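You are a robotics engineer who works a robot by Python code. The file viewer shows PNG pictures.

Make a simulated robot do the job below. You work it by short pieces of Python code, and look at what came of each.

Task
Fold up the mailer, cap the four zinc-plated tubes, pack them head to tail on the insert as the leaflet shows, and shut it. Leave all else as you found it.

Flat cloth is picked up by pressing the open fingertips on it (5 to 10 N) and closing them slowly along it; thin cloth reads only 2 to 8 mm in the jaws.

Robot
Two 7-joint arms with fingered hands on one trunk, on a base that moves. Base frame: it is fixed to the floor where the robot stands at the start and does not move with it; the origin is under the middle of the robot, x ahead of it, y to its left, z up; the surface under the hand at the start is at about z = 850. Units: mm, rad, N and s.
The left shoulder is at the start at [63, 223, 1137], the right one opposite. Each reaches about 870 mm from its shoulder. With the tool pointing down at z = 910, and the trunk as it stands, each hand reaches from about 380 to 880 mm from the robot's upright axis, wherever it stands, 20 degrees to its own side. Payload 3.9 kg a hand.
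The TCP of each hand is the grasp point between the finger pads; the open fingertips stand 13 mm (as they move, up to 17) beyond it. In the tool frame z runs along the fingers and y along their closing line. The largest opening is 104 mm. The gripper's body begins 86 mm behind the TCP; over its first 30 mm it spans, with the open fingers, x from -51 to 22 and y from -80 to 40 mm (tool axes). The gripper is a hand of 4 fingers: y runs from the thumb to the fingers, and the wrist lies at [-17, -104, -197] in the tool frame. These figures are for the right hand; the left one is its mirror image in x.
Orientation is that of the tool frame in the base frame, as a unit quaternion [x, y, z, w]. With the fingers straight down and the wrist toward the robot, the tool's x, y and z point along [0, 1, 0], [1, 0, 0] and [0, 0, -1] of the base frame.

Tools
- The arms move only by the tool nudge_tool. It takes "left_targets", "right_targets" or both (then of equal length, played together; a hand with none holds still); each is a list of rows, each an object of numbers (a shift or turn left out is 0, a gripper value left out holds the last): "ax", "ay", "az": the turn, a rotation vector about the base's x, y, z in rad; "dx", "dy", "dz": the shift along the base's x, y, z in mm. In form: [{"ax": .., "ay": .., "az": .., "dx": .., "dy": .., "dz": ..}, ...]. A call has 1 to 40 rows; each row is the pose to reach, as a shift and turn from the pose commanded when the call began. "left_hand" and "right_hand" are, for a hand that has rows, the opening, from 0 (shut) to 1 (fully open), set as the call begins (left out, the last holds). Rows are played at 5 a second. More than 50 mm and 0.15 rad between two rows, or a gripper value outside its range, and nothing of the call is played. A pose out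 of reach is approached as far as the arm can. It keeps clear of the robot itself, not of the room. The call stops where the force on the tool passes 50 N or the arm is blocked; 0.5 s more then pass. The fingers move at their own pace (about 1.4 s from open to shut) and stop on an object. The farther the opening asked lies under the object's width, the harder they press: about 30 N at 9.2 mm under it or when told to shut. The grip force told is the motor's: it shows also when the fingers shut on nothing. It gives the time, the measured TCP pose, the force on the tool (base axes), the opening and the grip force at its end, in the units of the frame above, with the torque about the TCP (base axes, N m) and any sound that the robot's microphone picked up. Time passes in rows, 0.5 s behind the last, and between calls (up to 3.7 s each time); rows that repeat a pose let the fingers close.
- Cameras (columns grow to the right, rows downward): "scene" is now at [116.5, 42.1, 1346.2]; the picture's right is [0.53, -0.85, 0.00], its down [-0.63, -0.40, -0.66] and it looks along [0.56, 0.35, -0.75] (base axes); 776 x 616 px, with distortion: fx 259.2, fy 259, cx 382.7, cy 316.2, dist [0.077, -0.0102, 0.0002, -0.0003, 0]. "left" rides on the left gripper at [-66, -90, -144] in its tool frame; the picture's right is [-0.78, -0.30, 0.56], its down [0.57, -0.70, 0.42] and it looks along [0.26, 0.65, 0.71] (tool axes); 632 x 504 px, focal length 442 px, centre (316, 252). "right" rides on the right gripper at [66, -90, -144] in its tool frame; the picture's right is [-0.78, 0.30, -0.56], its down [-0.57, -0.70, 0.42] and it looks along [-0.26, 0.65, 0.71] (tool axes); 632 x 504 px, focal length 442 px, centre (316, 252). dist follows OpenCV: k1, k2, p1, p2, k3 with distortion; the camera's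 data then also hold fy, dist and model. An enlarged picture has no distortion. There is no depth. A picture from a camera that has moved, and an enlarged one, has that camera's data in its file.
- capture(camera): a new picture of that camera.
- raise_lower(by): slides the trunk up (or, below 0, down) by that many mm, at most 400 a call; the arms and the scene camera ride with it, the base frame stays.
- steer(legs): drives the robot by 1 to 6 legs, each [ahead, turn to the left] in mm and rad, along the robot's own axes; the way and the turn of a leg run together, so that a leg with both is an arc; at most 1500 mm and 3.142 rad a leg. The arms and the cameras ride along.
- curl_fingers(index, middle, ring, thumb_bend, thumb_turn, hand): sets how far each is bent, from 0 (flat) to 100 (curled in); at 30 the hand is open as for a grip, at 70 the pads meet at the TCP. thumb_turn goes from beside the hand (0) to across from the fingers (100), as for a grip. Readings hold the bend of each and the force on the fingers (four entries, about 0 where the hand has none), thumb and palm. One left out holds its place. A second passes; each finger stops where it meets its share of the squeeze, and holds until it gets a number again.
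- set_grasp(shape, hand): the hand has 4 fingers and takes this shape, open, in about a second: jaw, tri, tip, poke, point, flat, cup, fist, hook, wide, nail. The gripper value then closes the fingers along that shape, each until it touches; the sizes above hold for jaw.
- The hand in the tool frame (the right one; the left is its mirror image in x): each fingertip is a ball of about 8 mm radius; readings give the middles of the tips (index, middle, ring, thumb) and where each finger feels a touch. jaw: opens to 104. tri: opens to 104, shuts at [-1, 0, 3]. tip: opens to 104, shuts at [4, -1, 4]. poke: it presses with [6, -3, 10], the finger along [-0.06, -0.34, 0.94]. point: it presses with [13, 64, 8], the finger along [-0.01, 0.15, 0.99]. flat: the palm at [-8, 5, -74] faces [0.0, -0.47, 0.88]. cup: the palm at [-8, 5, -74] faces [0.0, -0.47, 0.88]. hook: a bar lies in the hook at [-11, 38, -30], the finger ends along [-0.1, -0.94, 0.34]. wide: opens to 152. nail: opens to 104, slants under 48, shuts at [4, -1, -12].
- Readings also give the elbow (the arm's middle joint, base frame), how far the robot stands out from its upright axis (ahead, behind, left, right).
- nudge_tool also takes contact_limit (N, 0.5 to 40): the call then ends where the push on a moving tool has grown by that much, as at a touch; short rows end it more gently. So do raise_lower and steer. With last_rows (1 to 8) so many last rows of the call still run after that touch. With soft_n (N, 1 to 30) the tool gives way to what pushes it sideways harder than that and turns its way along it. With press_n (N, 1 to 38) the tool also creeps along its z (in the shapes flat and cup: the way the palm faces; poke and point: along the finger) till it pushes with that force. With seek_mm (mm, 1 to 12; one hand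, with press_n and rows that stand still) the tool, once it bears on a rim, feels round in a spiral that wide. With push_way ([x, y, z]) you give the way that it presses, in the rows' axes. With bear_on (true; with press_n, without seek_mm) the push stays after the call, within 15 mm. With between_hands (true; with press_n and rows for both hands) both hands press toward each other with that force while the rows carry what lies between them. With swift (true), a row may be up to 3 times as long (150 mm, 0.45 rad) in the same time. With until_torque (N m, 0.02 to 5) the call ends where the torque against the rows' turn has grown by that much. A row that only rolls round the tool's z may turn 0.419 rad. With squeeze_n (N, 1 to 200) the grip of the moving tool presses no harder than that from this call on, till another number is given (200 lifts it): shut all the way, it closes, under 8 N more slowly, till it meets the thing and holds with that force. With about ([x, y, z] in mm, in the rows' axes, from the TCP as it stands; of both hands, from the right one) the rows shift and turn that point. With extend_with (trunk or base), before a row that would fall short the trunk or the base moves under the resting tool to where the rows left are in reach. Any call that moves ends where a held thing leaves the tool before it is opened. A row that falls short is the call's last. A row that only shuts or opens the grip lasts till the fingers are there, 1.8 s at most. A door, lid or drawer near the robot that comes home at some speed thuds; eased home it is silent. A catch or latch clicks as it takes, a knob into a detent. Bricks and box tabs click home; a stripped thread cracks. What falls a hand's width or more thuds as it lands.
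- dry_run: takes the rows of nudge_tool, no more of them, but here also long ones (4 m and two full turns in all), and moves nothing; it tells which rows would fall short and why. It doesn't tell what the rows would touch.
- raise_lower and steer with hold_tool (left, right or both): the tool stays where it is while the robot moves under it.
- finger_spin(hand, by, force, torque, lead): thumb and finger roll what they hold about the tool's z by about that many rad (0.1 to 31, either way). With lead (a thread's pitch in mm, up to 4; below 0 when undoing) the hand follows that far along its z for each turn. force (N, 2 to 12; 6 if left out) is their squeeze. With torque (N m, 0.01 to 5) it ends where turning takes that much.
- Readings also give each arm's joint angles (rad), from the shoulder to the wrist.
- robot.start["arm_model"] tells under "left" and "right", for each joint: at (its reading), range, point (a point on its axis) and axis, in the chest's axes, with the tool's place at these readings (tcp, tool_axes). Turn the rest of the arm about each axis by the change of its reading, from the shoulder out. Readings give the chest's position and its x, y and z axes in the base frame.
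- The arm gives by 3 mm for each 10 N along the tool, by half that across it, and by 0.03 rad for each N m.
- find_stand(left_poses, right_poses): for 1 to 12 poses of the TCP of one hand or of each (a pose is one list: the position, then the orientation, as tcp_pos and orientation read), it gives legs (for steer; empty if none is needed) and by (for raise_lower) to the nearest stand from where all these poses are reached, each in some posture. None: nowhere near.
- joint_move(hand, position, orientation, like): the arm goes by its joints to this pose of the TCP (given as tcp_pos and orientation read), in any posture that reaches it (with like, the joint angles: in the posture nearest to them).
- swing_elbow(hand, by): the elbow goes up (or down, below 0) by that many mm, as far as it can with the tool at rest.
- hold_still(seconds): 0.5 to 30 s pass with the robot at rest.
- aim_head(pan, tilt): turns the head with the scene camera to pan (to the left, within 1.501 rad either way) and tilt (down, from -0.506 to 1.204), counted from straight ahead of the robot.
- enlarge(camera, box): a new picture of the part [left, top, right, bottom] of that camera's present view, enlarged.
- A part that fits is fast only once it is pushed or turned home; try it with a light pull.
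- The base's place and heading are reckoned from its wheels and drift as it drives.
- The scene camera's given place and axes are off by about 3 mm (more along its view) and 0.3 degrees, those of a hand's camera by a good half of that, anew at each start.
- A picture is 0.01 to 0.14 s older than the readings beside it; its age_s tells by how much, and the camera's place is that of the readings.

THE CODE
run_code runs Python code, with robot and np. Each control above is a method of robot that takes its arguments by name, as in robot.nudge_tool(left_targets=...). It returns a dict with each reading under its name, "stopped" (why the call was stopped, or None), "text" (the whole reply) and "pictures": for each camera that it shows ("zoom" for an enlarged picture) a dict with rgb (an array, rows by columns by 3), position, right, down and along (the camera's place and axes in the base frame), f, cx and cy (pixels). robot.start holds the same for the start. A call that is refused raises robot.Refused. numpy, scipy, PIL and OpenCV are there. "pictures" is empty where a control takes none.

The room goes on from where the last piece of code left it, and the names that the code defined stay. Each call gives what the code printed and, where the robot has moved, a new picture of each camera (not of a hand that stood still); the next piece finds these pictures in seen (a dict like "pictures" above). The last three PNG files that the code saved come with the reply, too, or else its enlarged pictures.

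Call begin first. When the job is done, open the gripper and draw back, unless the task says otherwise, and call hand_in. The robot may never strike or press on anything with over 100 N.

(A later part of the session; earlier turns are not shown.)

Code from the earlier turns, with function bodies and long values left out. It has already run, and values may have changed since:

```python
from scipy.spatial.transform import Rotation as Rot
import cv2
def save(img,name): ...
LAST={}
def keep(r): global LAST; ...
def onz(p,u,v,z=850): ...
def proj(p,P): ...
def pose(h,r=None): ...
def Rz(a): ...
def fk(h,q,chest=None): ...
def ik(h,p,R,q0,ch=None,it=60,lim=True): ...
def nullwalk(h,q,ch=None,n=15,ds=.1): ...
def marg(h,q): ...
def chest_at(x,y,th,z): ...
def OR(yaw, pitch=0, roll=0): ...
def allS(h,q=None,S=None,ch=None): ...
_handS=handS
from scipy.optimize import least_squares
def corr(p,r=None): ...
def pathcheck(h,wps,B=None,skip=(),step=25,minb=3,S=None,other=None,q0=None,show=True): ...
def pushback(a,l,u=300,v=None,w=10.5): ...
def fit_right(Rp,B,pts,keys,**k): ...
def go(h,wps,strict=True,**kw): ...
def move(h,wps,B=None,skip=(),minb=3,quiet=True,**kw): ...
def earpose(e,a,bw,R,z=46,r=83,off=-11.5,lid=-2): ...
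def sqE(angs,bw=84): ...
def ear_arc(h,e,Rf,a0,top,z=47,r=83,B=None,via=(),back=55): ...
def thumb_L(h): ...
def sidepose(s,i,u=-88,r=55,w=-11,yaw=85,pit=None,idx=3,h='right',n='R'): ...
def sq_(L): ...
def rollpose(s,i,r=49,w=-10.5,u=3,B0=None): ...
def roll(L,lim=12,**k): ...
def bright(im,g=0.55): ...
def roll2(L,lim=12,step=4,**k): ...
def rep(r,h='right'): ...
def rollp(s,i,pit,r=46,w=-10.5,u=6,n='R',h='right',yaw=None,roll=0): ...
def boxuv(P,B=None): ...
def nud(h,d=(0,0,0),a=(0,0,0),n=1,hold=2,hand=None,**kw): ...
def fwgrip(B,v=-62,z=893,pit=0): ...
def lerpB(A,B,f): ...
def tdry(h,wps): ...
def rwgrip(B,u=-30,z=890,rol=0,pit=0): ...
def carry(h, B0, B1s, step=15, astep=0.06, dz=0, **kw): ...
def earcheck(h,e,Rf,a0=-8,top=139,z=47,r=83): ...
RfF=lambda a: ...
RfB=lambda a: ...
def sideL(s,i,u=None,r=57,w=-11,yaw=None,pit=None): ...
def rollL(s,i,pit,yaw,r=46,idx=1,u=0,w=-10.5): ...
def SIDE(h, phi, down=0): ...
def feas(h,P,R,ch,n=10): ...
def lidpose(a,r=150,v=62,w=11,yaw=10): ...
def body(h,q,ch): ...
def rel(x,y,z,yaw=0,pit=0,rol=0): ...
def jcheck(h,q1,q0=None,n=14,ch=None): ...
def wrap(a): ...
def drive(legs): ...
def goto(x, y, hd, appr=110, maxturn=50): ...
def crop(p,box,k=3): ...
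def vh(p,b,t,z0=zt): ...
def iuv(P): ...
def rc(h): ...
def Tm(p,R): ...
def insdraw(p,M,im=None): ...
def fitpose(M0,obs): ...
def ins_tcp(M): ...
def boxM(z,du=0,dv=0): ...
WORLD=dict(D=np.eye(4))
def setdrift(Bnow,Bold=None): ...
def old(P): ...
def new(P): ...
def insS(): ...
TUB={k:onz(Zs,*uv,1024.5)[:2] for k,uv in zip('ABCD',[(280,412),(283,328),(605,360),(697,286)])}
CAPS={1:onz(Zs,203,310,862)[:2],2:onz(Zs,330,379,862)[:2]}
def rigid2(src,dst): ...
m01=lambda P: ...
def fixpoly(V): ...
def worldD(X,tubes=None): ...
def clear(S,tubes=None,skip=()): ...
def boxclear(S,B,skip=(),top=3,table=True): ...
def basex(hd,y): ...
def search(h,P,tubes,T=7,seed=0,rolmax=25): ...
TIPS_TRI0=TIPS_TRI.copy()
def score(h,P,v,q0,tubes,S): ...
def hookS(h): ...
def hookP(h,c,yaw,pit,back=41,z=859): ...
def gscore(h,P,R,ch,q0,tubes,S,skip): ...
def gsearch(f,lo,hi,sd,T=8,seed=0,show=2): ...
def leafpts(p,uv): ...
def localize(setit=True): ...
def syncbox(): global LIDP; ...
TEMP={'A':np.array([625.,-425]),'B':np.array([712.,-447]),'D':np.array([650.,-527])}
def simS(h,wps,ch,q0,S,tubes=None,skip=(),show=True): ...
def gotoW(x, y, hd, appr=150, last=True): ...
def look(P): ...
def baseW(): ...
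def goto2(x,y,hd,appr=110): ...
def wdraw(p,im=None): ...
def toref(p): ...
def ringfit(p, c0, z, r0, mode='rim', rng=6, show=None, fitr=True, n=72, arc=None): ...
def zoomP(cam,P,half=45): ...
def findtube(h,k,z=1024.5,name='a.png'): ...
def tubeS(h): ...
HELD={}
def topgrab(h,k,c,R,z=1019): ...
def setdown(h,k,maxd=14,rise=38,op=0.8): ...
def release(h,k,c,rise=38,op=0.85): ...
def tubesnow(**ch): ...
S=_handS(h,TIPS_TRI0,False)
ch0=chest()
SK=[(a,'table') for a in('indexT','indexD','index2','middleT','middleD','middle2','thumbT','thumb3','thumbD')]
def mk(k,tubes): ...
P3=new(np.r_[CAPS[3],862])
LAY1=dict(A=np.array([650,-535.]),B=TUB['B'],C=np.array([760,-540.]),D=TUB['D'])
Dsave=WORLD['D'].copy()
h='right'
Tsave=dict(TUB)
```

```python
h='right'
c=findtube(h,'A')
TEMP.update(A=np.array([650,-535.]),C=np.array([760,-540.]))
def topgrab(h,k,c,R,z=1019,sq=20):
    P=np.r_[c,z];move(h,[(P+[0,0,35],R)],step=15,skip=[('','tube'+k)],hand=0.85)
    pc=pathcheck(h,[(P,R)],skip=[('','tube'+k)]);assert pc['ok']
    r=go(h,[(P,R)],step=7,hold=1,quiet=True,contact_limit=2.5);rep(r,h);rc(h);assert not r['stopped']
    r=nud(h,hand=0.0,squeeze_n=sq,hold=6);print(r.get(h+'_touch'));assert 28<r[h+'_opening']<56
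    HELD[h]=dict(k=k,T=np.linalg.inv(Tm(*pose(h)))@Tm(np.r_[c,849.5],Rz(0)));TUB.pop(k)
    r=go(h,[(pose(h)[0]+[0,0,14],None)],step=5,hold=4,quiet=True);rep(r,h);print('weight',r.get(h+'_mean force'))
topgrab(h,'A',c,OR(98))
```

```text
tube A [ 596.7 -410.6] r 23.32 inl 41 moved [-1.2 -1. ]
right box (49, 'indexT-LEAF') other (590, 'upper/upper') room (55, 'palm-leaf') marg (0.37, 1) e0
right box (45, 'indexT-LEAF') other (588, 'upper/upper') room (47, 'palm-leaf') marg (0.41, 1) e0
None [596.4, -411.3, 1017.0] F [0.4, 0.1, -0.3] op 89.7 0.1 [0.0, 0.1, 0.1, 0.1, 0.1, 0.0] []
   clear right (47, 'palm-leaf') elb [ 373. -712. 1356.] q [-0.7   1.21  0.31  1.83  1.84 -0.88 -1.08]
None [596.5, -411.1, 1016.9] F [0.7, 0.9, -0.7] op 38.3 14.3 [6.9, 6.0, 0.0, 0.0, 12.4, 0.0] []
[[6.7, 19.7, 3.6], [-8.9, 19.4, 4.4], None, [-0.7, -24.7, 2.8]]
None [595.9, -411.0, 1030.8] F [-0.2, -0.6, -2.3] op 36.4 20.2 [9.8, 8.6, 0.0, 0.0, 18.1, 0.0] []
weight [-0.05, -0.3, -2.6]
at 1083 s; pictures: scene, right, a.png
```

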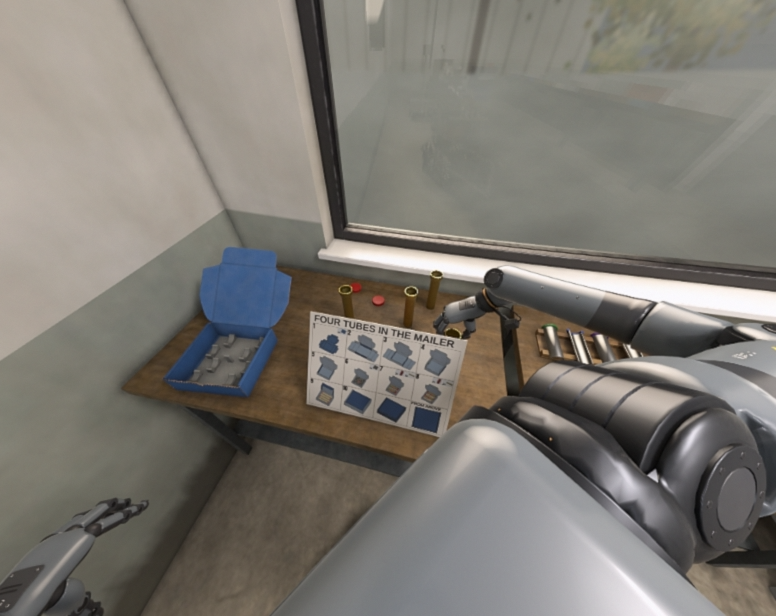

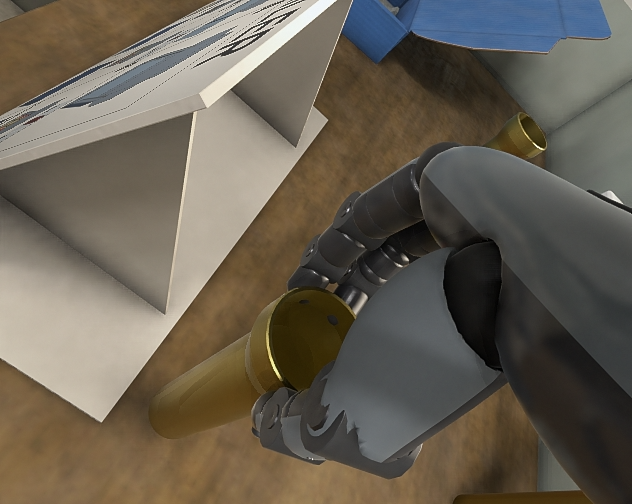

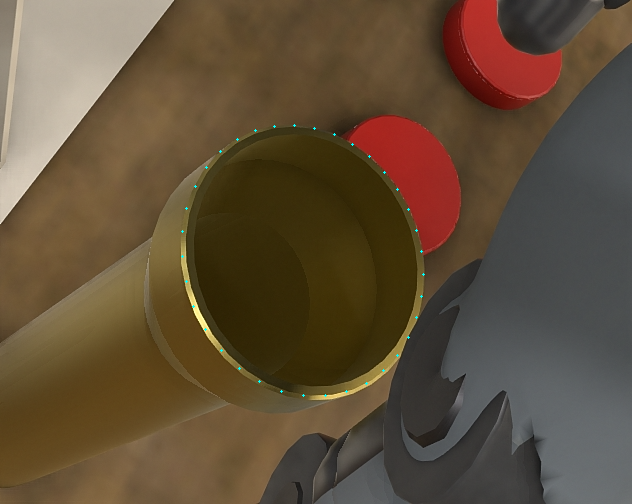

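```python
def setdown(h,k,maxd=16):
    p=pose(h)[0]
    r=go(h,[(p-[0,0,maxd],None)],step=2,hold=1,quiet=True,contact_limit=2.5);rep(r,h)
    if not r['stopped']:raise Exception('no touch')
    r=keep(robot.hold_still(seconds=0.6));print('F',r[h+'_mean force'],r[h+'_tcp_pos'],r[h+'_torque'])
    if r[h+'_mean force'][2]<-1.6:r=nud(h,(0,0,-0.7),hold=3);print(r[h+'_mean force'])
    c=(Tm(*pose(h))@HELD[h]['T'])[:3,3];print('base of tube',c.round(1));assert abs(c[2]-849.5)<4
    return c
def carrytube(h,xy,R,lift=40,via=()):
    T=HELD[h]['T'];p0,R0=pose(h)
    def tcp(xy,z,R):return np.r_[xy,z]-R.apply(T[:3,3]),R
    zc=849.5+lift;c0=(Tm(p0,R0)@T)[:3,3]
    wps=[tcp(c0[:2],zc,R0)]+[tcp(new([*v,0])[:2],zc,R) for v in list(via)+[xy]];last=tcp(new([*xy,0])[:2],857,R)
    c=pathcheck(h,wps+[last],S=tubeS(h),skip=[('held','TABLE')]);assert c['ok'] and c['box'][0]>12
    t=tdry(h,wps+[last]);assert 'every row is in reach' in t,t
    for w in wps:
        r=go(h,[w],step=20,quiet=True);assert not r['stopped'];assert rc(h)>12
    r=go(h,[last],step=10,hold=3,quiet=True,contact_limit=3);rep(r,h);rc(h);assert not r['stopped']
h='right'
carrytube(h,TEMP['A'],OR(85),lift=25)
c=setdown(h,'A');release(h,'A',c)
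```

```text
right box (32, 'held-LEAF') other (575, 'upper/upper') room (50, 'palm-leaf') marg (0.22, 1) e0
   clear right (50, 'palm-leaf') elb [ 373. -718. 1364.] q [-0.76  1.22  0.4   1.88  1.85 -0.91 -1.04]
   clear right (106, 'palm-leaf') elb [ 324. -747. 1364.] q [-0.93  1.08  0.59  1.74  1.92 -0.96 -1.15]
None [624.6, -519.6, 1023.1] F [-0.3, 0.4, -3.8] op 36.3 19.5 [10.0, 8.8, 0.1, 0.1, 18.4, 0.0] []
   clear right (102, 'palm-leaf') elb [ 326. -742. 1357.] q [-0.89  1.07  0.53  1.72  1.9  -0.94 -1.16]
stopped in row 6 (right hand): the force on the tool changed by as much as was asked; the commanded pose now lies on the row's line, as far along as the tool got [625.5, -519.8, 1017.7] F [-0.8, 0.7, -2.3] op 35.9 20.0 [9.9, 9.6, 0.0, 0.1, 18.8, 0.1] []
F [0.18, -0.05, -1.9] [625.5, -519.8, 1017.7] [-0.01, -0.03, -0.01]
None [625.5, -519.7, 1017.7] F [-0.3, 0.9, -1.9] op 35.9 19.8 [9.9, 9.5, 0.0, 0.1, 18.8, 0.1] []
[0.01, 0.09, -1.96]
base of tube [ 626.3 -518.   850.3]
None [625.6, -519.7, 1017.6] F [0.5, -0.1, 0.0] op 88.9 0.1 [0.1, 0.0, 0.0, 0.1, 0.0, 0.0] []
None [625.2, -521.3, 1053.4] F [-0.1, -0.1, -0.1] op 88.9 0.0 [0.1, 0.1, 0.0, 0.0, 0.0, 0.0] []
   clear right (85, 'palm-tubeA') elb [ 321. -748. 1364.] q [-0.93  1.06  0.64  1.78  1.89 -0.99 -1.11]
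at 1096 s; pictures: scene, right
```

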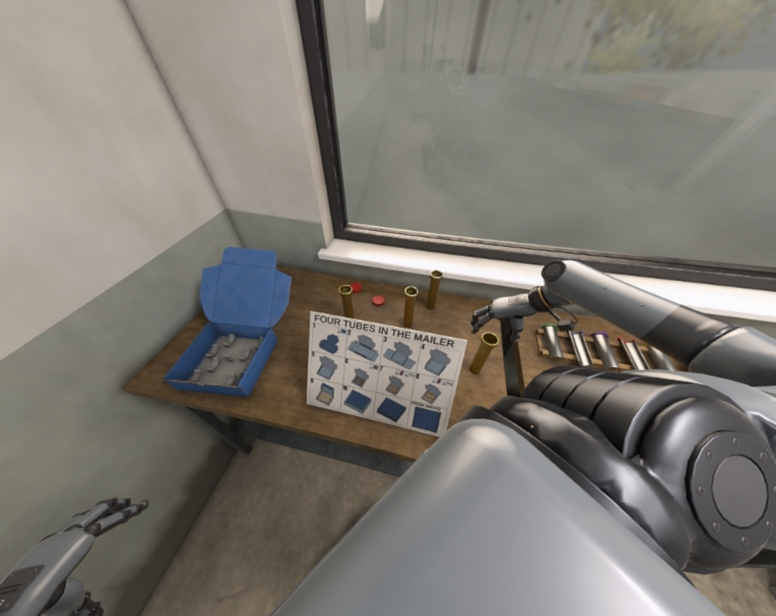

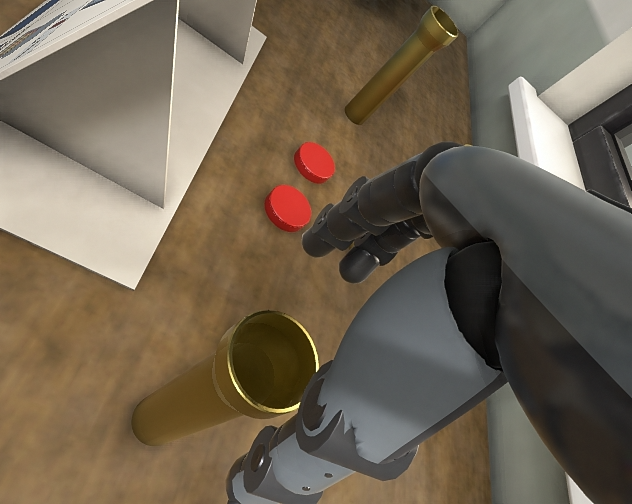

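```python
h='right'
findtube(h,'A',name='b.png')
Pc=new([*TUB['C'],1060]);p0,R0=pose(h)
for yaw in (70,80,90):
    print(yaw);pathcheck(h,[(p0+[0,0,15],None),(Pc+[0,0,10],OR(yaw)),(Pc-[0,0,41],OR(yaw))],skip=[('','tubeC')]);print(tdry(h,[(p0+[0,0,15],None),(Pc+[0,0,10],OR(yaw)),(Pc-[0,0,41],OR(yaw))])[:200])
```

```text
tube A [ 624.4 -520.2] r 22.89 inl 49 moved [-1.9 -2.2]
70
right box (30, 'thumbT-tubeA') other (574, 'upper/upper') room (50, 'palm-tubeC') marg (0.19, 1) e0
every row is in reach
right fingertips at the last pose, as now bent (base frame): [[764.0, -198.0, 1016.0], [786.0, -205.0, 1016.0], [783.0, -267.0, 1074.0], [739.0, -300.0, 1017.0]]
80
right box (30, 'thumbT-tubeA') other (573, 'upper/fore') room (50, 'palm-tubeC') marg (0.19, 1) e0
every row is in reach
right fingertips at the last pose, as now bent (base frame): [[755.0, -198.0, 1016.0], [778.0, -201.0, 1016.0], [786.0, -262.0, 1074.0], [748.0, -302.0, 1017.0]]
90
right box (30, 'thumbT-tubeA') other (564, 'upper/fore') room (50, 'palm-tubeC') marg (0.19, 1) e0
every row is in reach
right fingertips at the last pose, as now bent (base frame): [[746.0, -199.0, 1016.0], [769.0, -198.0, 1016.0], [787.0, -257.0, 1074.0], [757.0, -303.0, 1017.0]]
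at 1096 s; pictures: scene, b.png
```

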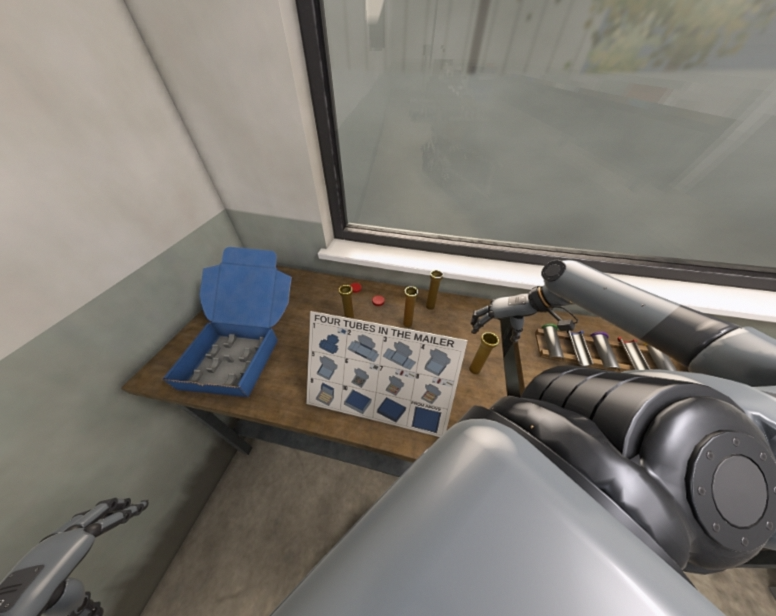

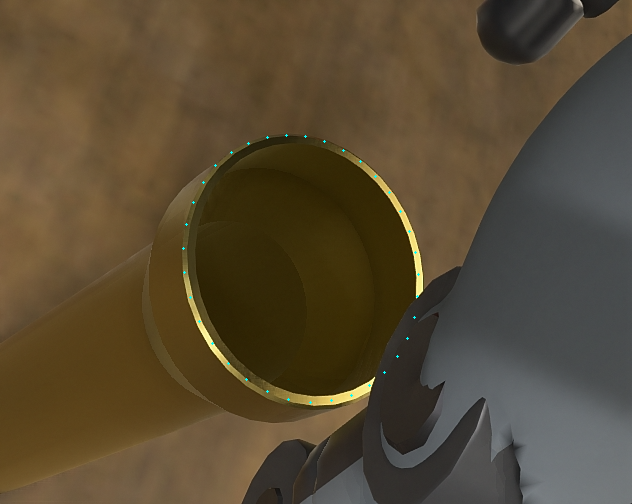

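```python
h='right'
move(h,[(p0+[0,0,15],None),(Pc+[0,0,10],OR(80))],step=25);rc(h)
move(h,[(Pc+[0,0,-4],OR(80))],step=10,hold=3);rc(h)
c=findtube(h,'C')
```

```text
right box (30, 'middleT-tubeC') other (574, 'upper/upper') room (99, 'palm-tubeA') marg (0.19, 1) e0
   clear right (103, 'palm-tubeC') elb [ 469. -558. 1318.] q [ 0.24  1.16 -0.17  1.28  1.55 -0.99 -0.66]
right box (28, 'middleT-tubeC') other (578, 'upper/fore') room (87, 'palm-tubeC') marg (1.03, 6) e0
   clear right (87, 'palm-tubeC') elb [ 469. -548. 1308.] q [ 0.26  1.13 -0.18  1.23  1.54 -0.98 -0.7 ]
tube C [ 759.5 -255.8] r 22.79 inl 50 moved [ 1.3 -4.4]
at 1100 s; pictures: scene, right, a.png
```

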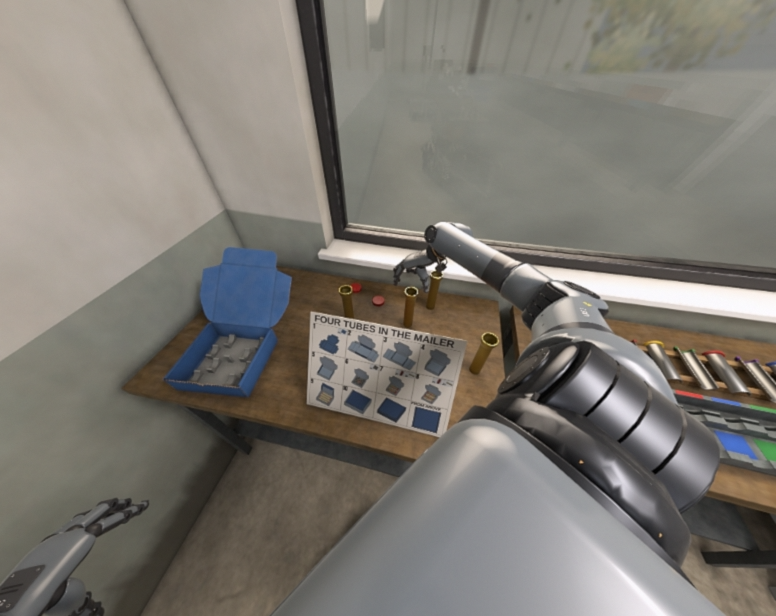

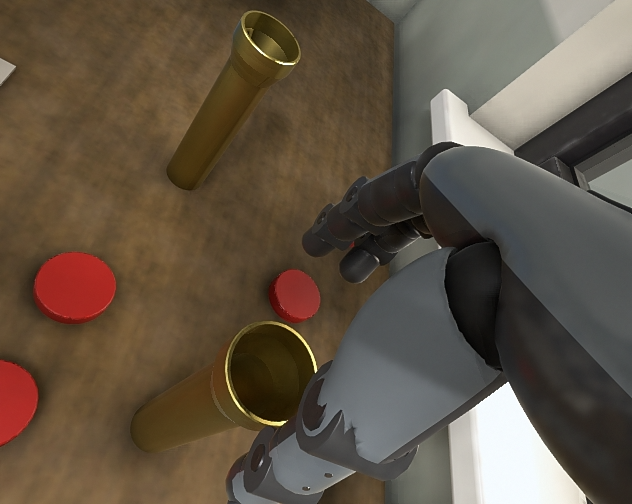

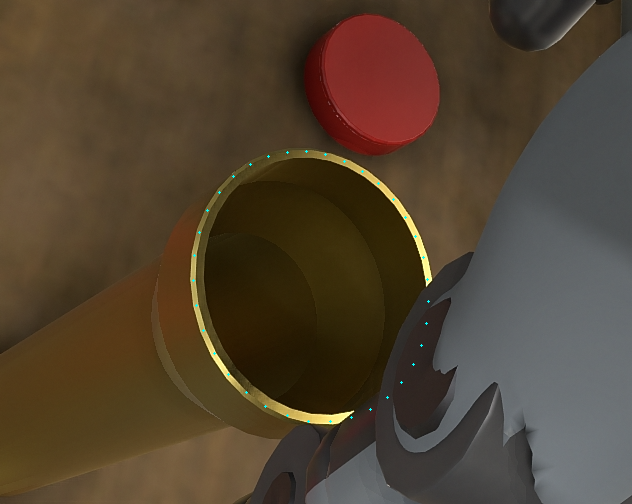

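```python
h='right'
def findcap(h,k,name='c.png',z=861.5,rng=8):
    P=new(np.r_[CAPS[k],z]);zz=zoomP(h,P);im=zz['rgb'].copy()
    # top face: fit by silhouette of a cylinder
    c,r,n=capsil(zz,P,show=im);save(im,name);print('cap',k,c.round(1),'r %.2f inl %d'%(r,n),'moved',(c-P[:2]).round(1));return c,r,n
def capsil(p,P,show=None,H=12,r0=26,fitr=True,ztop=None):
    # red silhouette edge points, fitted to the outline of an upright cylinder
    im=p['rgb'].astype(float);red=(im[...,0]-im[...,1:].max(-1))/(im[...,0]+25);m=(red>.42).astype(np.uint8)
    n,lab,stt,cen=cv2.connectedComponentsWithStats(m);uv=proj(p,np.array(P,float))
    k=1+np.argmin([np.linalg.norm(cen[i]-uv)+(1e4 if stt[i,4]<800 else 0) for i in range(1,n)])
    cs,_=cv2.findContours((lab==k).astype(np.uint8),cv2.RETR_EXTERNAL,cv2.CHAIN_APPROX_NONE);E=max(cs,key=len)[:,0].astype(float)[::3]
    z=P[2];Q1=np.array([onz(p,u,v,z)[:2] for u,v in E]);Q0=np.array([onz(p,u,v,z-H)[:2] for u,v in E])
    def res(x):
        d=Q0-Q1;t=np.clip(((x[:2]-Q1)*d).sum(1)/(d*d).sum(1),0,1);return np.linalg.norm(Q1+d*t[:,None]-x[:2],axis=1)-(x[2] if fitr else r0)
    s=least_squares(res,[*Q1.mean(0),r0],loss='cauchy',f_scale=.3);c=s.x[:2];r=s.x[2]
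    if show is not None:
        for a in np.linspace(0,2*np.pi,36,endpoint=False):
            for zz in(z,z-H):cv2.circle(show,tuple(int(round(x)) for x in proj(p,np.r_[c+r*np.array([np.cos(a),np.sin(a)]),zz])),1,(0,255,255),-1)
    return c,r,int(100*(np.abs(s.fun)<.5).mean())
for k,nm in((2,'b.png'),(3,'c.png')):
    cc,rr,n=findcap(h,k,nm)
    if n>60:CAPS[k]=old(np.r_[cc,0])[:2]
try:findtube(h,'B',name='a.png')
except Exception as e:print(e)
topgrab(h,'C',c,OR(80))
```

```text
cap 2 [ 843.5 -106.2] r 26.14 inl 100 moved [-1.2 -3.7]
cap 3 [ 666.4 -183.5] r 26.19 inl 100 moved [ 1.3 -4.1]
tube B [701.6 -31.1] r 23.03 inl 66 moved [ 3.  -2.4]
right box (93, 'ringD-tubeD') other (578, 'upper/fore') room (85, 'palm-tubeC') marg (1.03, 6) e0
right box (75, 'ringD-tubeD') other (569, 'upper/fore') room (50, 'palm-tubeC') marg (1.04, 6) e0
None [760.6, -256.3, 1017.8] F [-0.8, -0.2, -0.2] op 89.0 0.1 [0.0, 0.0, 0.0, 0.1, 0.0, 0.0] []
   clear right (49, 'palm-tubeC') elb [ 464. -538. 1294.] q [ 0.27  1.06 -0.2   1.14  1.54 -0.94 -0.78]
None [760.7, -256.3, 1018.0] F [0.3, -0.3, 0.4] op 36.9 14.2 [7.0, 6.1, 0.0, 0.1, 12.6, 0.1] []
[[7.1, 20.0, 3.8], [-8.9, 19.5, 3.6], None, [-1.3, -25.0, 3.3]]
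None [760.1, -256.3, 1033.8] F [0.1, -0.4, -3.3] op 35.6 20.0 [9.6, 9.5, 0.0, 0.0, 18.8, 0.0] []
weight [-0.18, 0.18, -2.88]
at 1107 s; pictures: scene, right, b.png, c.png, a.png
```

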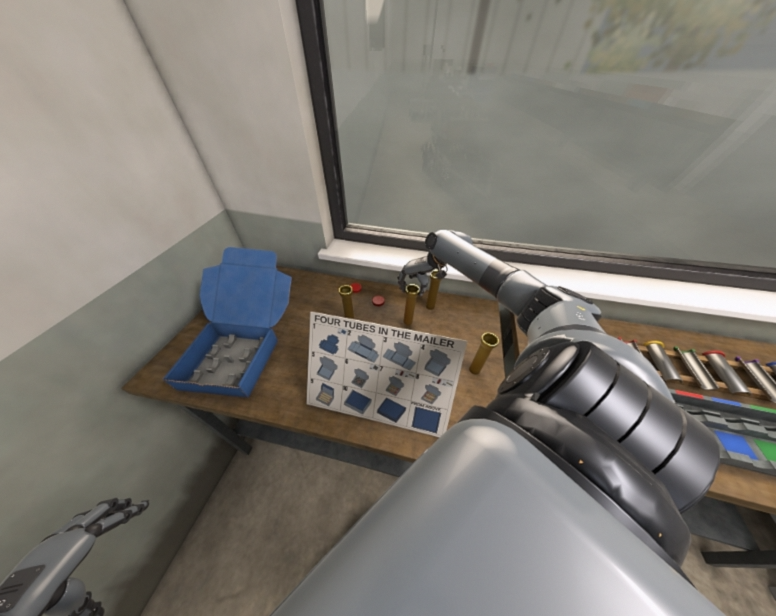

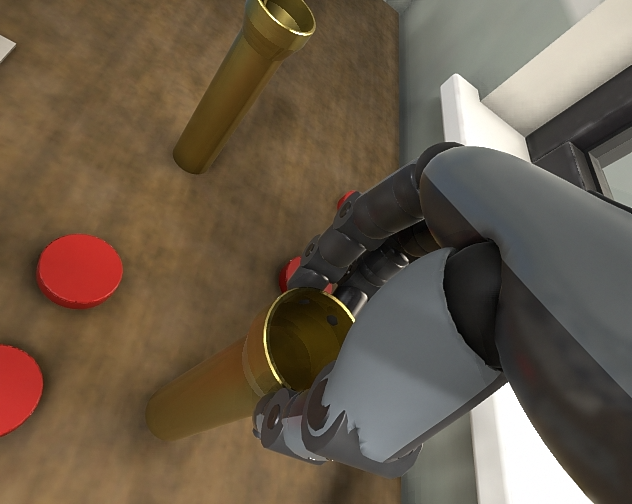

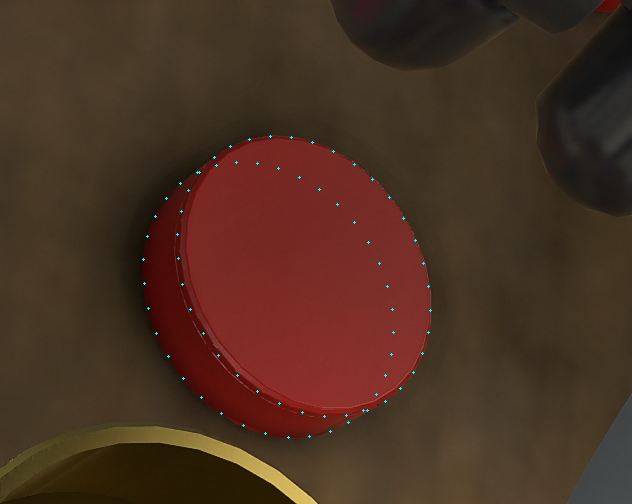

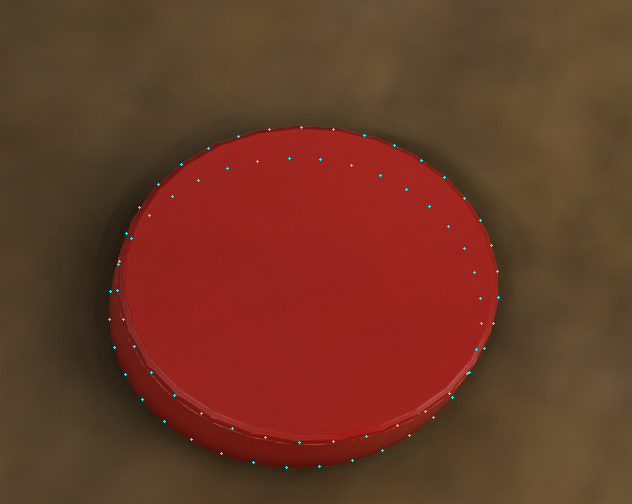

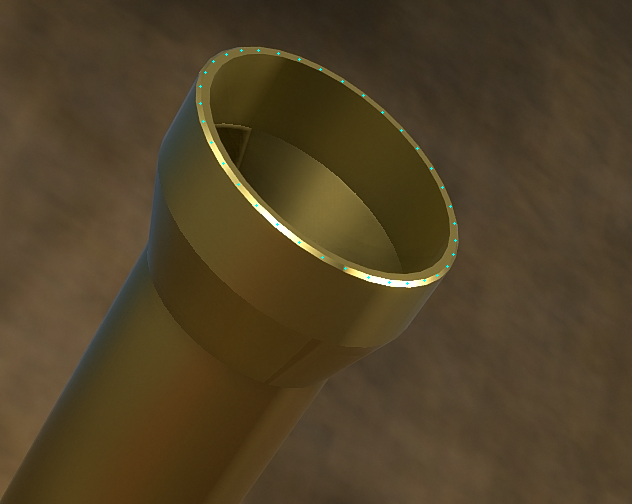

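```python
h='right'
carrytube(h,TEMP['C'],OR(80),lift=30)
c=setdown(h,'C');release(h,'C',c)
findtube(h,'C')
```

```text
right box (61, 'held-tubeA') other (576, 'upper/fore') room (98, 'palm-tubeA') marg (0.68, 1) e0
   clear right (108, 'palm-tubeD') elb [ 466. -551. 1309.] q [ 0.25  1.12 -0.19  1.21  1.56 -0.96 -0.73]
   clear right (115, 'palm-tubeA') elb [ 401. -681. 1340.] q [-0.47  1.21  0.4   1.24  1.92 -1.11 -1.2 ]
None [739.1, -524.5, 1025.4] F [-0.5, 0.5, -2.9] op 35.5 19.9 [9.7, 9.7, 0.1, 0.0, 18.6, 0.0] []
   clear right (97, 'palm-tubeA') elb [ 406. -675. 1330.] q [-0.41  1.17  0.35  1.19  1.89 -1.1  -1.24]
stopped in row 6 (right hand): the force on the tool changed by as much as was asked; the commanded pose now lies on the row's line, as far along as the tool got [739.6, -525.4, 1018.8] F [-1.2, -0.4, -1.5] op 35.5 20.0 [9.9, 10.0, 0.0, 0.0, 18.9, 0.1] []
F [-0.14, -0.16, -1.47] [739.4, -525.4, 1018.9] [0.0, 0.02, 0.0]
base of tube [ 737.8 -526.2  850.4]
None [739.0, -523.9, 1018.0] F [0.2, -0.3, 1.0] op 90.3 0.1 [0.1, 0.0, 0.0, 0.0, 0.0, 0.0] []
None [739.0, -523.6, 1055.7] F [0.2, -0.2, -0.2] op 90.3 0.1 [0.1, 0.0, 0.1, 0.1, 0.1, 0.1] []
   clear right (87, 'palm-tubeC') elb [ 400. -682. 1342.] q [-0.48  1.2   0.43  1.26  1.9  -1.12 -1.18]
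tube C [ 737.4 -526. ] r 22.72 inl 58 moved [-0.4  0.2]
at 1120 s; pictures: scene, right, a.png
```

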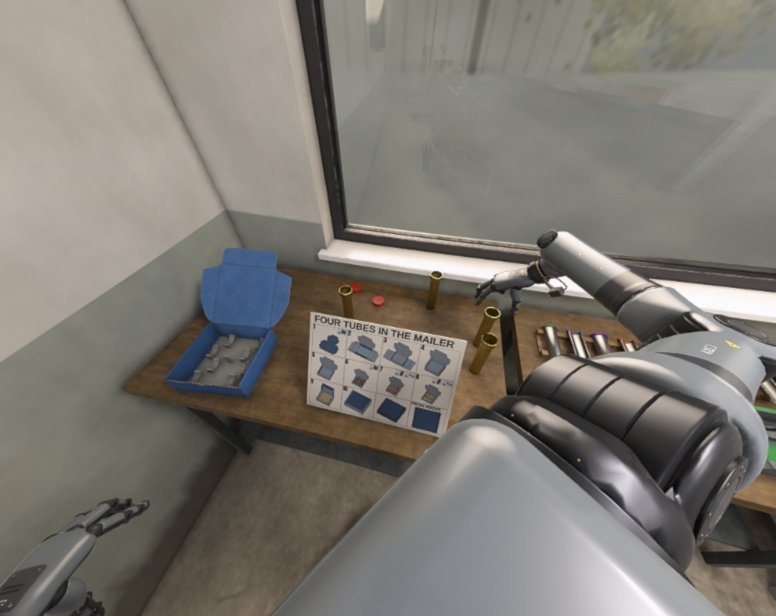

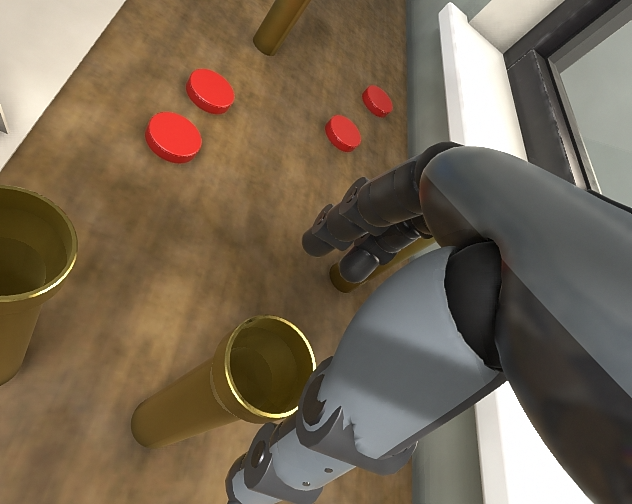

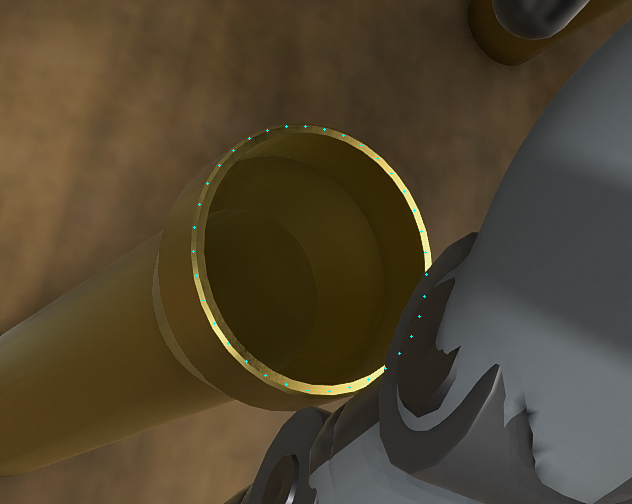

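```python
h='right'
cc,rr,n=findcap(h,4,'b.png')
if n>60:CAPS[4]=old(np.r_[cc,0])[:2]
cc,rr,n=findcap(h,1,'c.png')
if n>60:CAPS[1]=old(np.r_[cc,0])[:2]
P4=new(np.r_[CAPS[4],862]);R4=OR(113,0,-2);p0,R0=pose(h)
move(h,[(p0+[0,0,12],None),(np.r_[P4[:2],1065],R4)],step=25,hand=0.72);rc(h)
move(h,[(np.r_[P4[:2],980],R4)],step=20);rc(h)
pathcheck(h,[(P4,R4)],skip=[(a,'TABLE') for a,b in SK])
```

```text
cap 4 [ 654.6 -273.3] r 26.35 inl 100 moved [ 1.  -3.9]
cap 1 [891.4  17.2] r 26.66 inl 64 moved [-0.8 -3.8]
right box (29, 'thumbT-tubeC') other (594, 'upper/upper') room (98, 'palm-tubeC') marg (0.63, 1) e0
   clear right (112, 'cam-leaf') elb [ 449. -603. 1320.] q [-0.    1.2  -0.04  1.56  1.75 -1.17 -1.13]
right box (80, 'cam-LEAF') other (576, 'upper/fore') room (78, 'cam-leaf') marg (0.85, 6) e0
   clear right (78, 'cam-leaf') elb [ 444. -572. 1281.] q [ 0.09  1.06 -0.18  1.36  1.7  -1.11 -1.28]
right box (10, 'fore-LEAF') other (534, 'upper/fore') room (10, 'fore-leaf') marg (0.82, 4) e0
at 1125 s; pictures: scene, right, b.png, c.png
```

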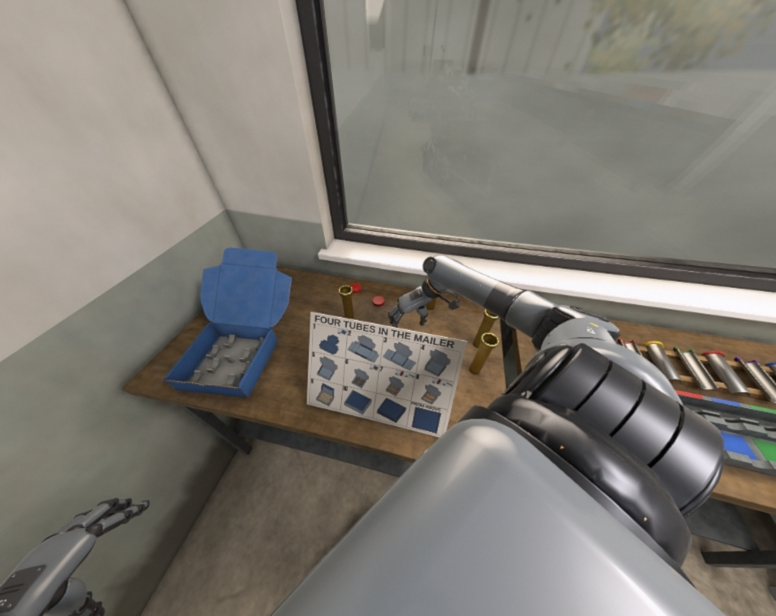

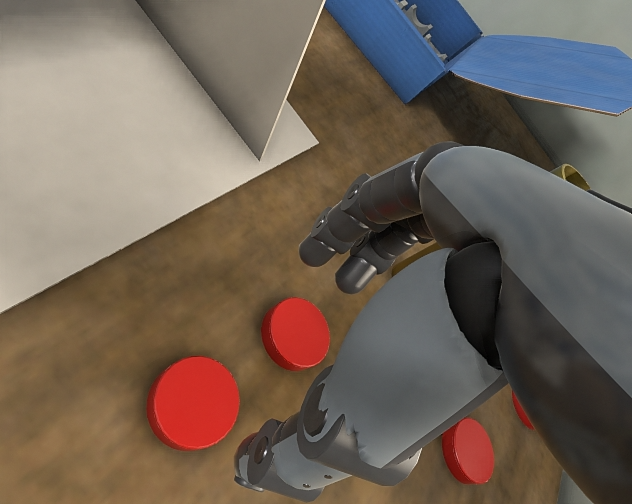

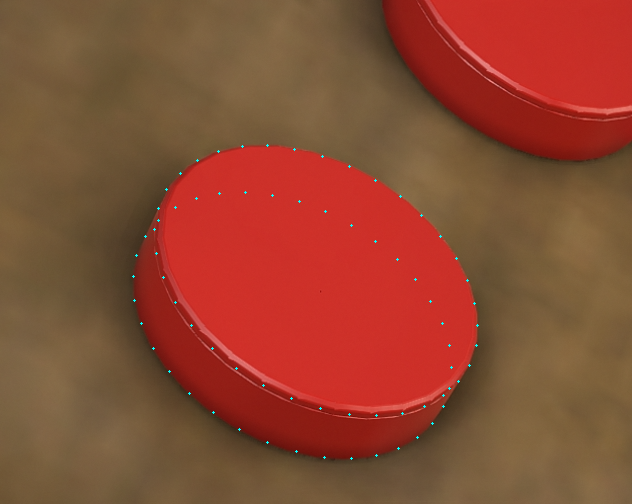

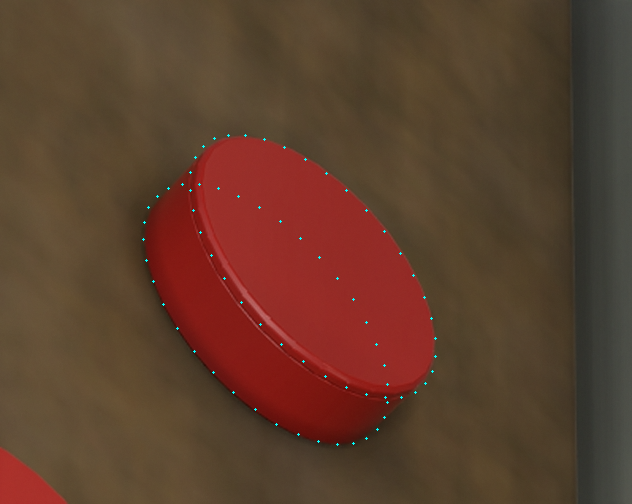

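```python
h='right'
r=keep(robot.swing_elbow(hand=h,by=45));rc(h)
cc,rr,n=findcap(h,4,'b.png');CAPS[4]=old(np.r_[cc,0])[:2];P4=np.r_[cc,862]
c=pathcheck(h,[(P4,R4)],skip=[(a,'TABLE') for a,b in SK]);print(c['q'].round(2))
for z in (950,920,890):
    r=go(h,[(np.r_[P4[:2],z],R4)],step=15,quiet=True,contact_limit=4);assert not r['stopped'];assert rc(h)>20
c=pathcheck(h,[(P4,R4)],skip=[(a,'TABLE') for a,b in SK]);print(LAST['right_fingertips'])
cc,rr,n=findcap(h,4,'c.png')
```

```text
clear right (77, 'cam-leaf') elb [ 465. -575. 1327.] q [ 0.18  1.23 -0.44  1.35  1.94 -0.96 -1.32]
cap 4 [ 658.8 -274.7] r 26.32 inl 100 moved [ 4.2 -1.4]
right box (28, 'fore-LEAF') other (540, 'upper/fore') room (28, 'fore-leaf') marg (0.77, 4) e0
[ 0.36  0.9  -0.5   0.8   1.88 -1.   -1.65]
   clear right (83, 'cam-leaf') elb [ 463. -564. 1305.] q [ 0.21  1.15 -0.46  1.25  1.92 -0.97 -1.39]
   clear right (67, 'fore-leaf') elb [ 462. -546. 1288.] q [ 0.24  1.07 -0.47  1.13  1.89 -0.98 -1.45]
   clear right (43, 'fore-leaf') elb [ 453. -525. 1269.] q [ 0.29  0.98 -0.47  0.98  1.88 -0.99 -1.55]
right box (27, 'fore-LEAF') other (539, 'upper/fore') room (27, 'fore-leaf') marg (0.77, 4) e0
[[11.4, 45.0, 3.6], [-11.0, 44.6, 3.7], [-30.4, -6.7, -53.7], [-0.4, -46.5, 2.7]]
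cap 4 [ 658.1 -275.7] r 26.44 inl 80 moved [-0.7 -1. ]
at 1131 s; pictures: scene, right, b.png, c.png
```

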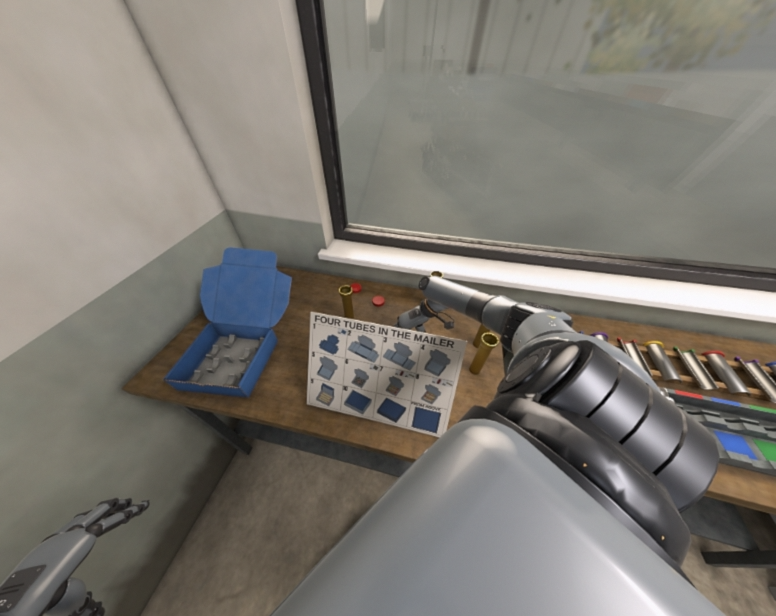

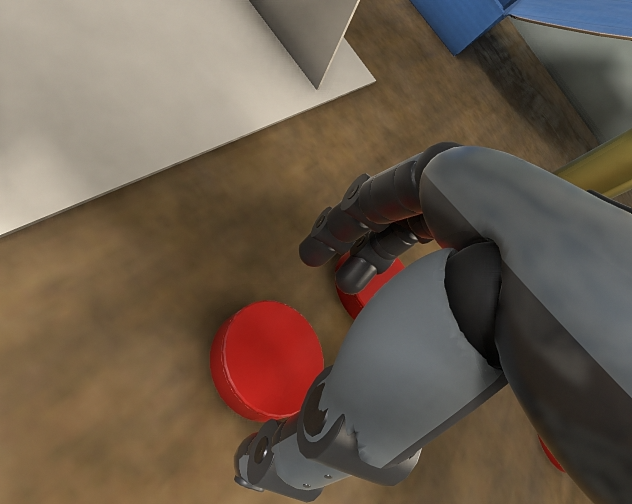

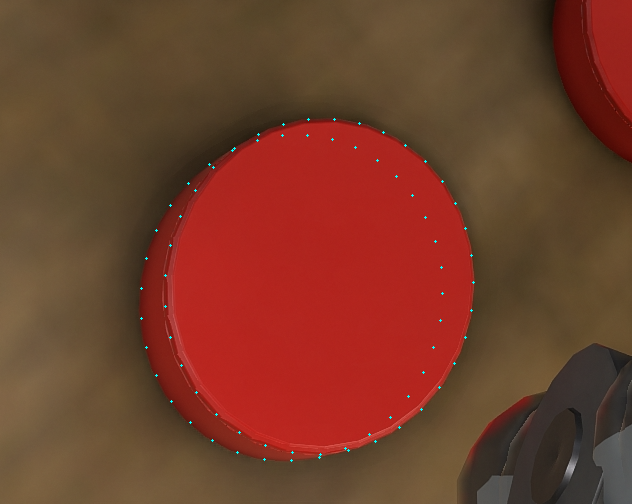

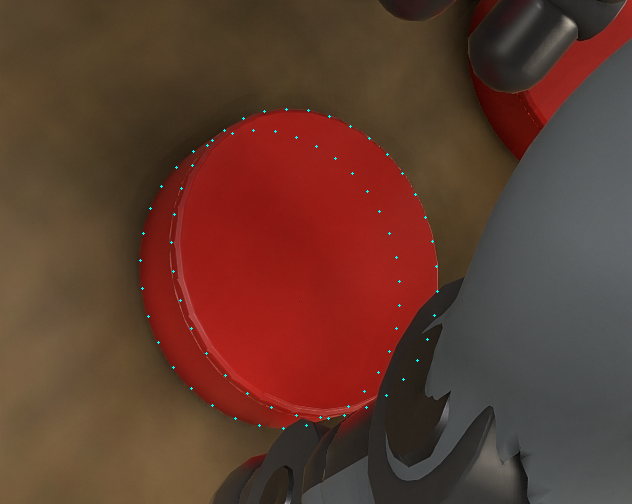

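```python
h='right';P4=np.r_[658.3,-275.4,862]
r=go(h,[(P4+[0,0,6],R4)],step=8,hold=1,quiet=True,contact_limit=3);rep(r,h);assert not r['stopped'];assert rc(h)>15
r=go(h,[(P4+[0,0,-5],R4)],step=1.5,hold=1,quiet=True,contact_limit=2);rep(r,h);rc(h);print(r.get('right_touch'))
print(Rot.from_quat(r['right_orientation']).apply(np.array(r['right_fingertips']))+r['right_tcp_pos'])
```

```text
None [656.6, -274.0, 868.7] F [0.0, 0.1, -0.3] op 75.9 0.2 [0.0, 0.0, 0.1, 0.0, 0.1, 0.1] []
   clear right (29, 'fore-leaf') elb [ 447. -506. 1258.] q [ 0.33  0.91 -0.48  0.87  1.86 -1.   -1.61]
stopped in row 7 (right hand): the force on the tool changed by as much as was asked; the commanded pose now lies on the row's line, as far along as the tool got [658.8, -274.2, 861.6] F [0.1, 0.2, 0.1] op 75.8 0.0 [0.6, 0.1, 0.0, 0.0, 0.0, 0.1] []
   clear right (25, 'fore-leaf') elb [ 446. -499. 1259.] q [ 0.35  0.89 -0.47  0.82  1.86 -1.   -1.64]
[[16.2, 49.2, 12.6], None, None, None]
[[ 630.72453134 -237.26622152  857.652334  ]
 [ 651.45812567 -228.8138607   858.43057721]
 [ 687.46863499 -269.32685353  916.4370478 ]
 [ 677.5858847  -316.73291661  858.81763762]]
at 1134 s; pictures: scene, right
```

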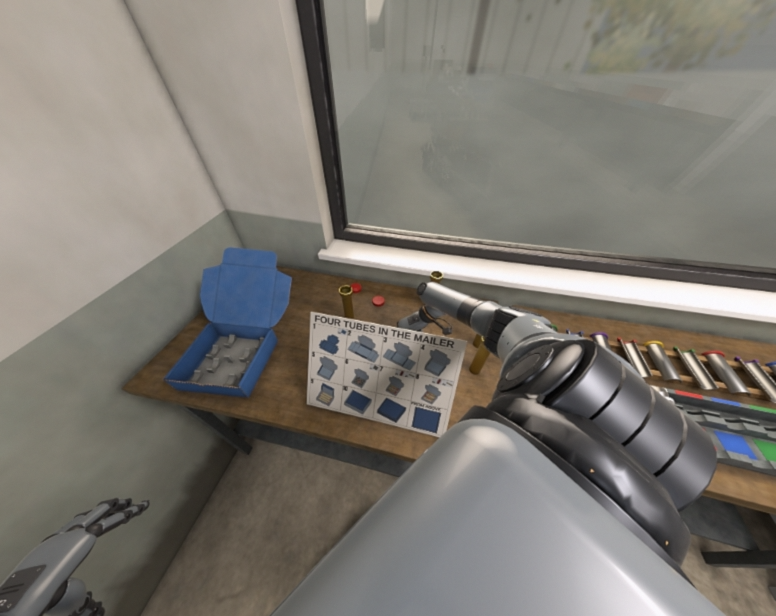

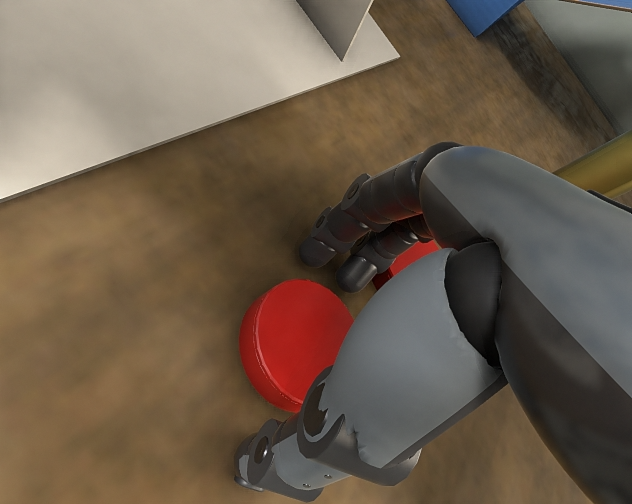

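```python
h='right';R4=OR(113,0,0)
r=go(h,[(np.r_[P4[:2],862.6],R4)],step=3,hold=2,quiet=True);rep(r,h);rc(h)
r=nud(h,hand=0.0,squeeze_n=20,hold=8);print(r.get('right_touch'),r['right_fingertips'])
Tcap0=np.linalg.inv(Tm(*pose(h)))
r=go(h,[(pose(h)[0]+[0,0,24],None)],step=6,hold=3,quiet=True);rep(r,h);rc(h);print(r.get('right_touch'),r.get('right_mean force'))
z=zoomP(h,pose(h)[0],half=45);save(z['rgb'],'a.png')
```

```text
None [659.0, -276.5, 863.8] F [0.8, -0.8, 0.7] op 75.8 0.1 [0.0, 0.0, 0.0, 0.0, 0.0, 0.1] []
   clear right (28, 'fore-leaf') elb [ 448. -490. 1259.] q [ 0.38  0.88 -0.48  0.77  1.85 -1.04 -1.64]
None [659.0, -276.6, 863.8] F [0.5, 0.0, 0.1] op 41.3 20.0 [10.0, 10.1, 0.1, 0.1, 19.8, 0.1] []
[[6.6, 22.5, 3.9], [-9.7, 24.1, 3.8], None, [-1.3, -26.9, 2.8]] [[9.4, 27.0, 3.9], [-11.5, 29.6, 4.2], [-30.5, -4.9, -64.3], [-0.9, -33.2, 2.9]]
None [658.4, -275.8, 887.8] F [0.1, -0.1, -0.1] op 41.1 20.6 [10.3, 9.7, 0.1, 0.0, 19.8, 0.0] []
   clear right (43, 'fore-leaf') elb [ 452. -512. 1266.] q [ 0.32  0.95 -0.47  0.92  1.86 -1.04 -1.55]
[[8.1, 22.4, 4.2], [-10.3, 24.2, 4.3], None, [0.5, -26.6, 3.6]] [0.42, 0.27, -0.09]
at 1139 s; pictures: scene, right, a.png
```

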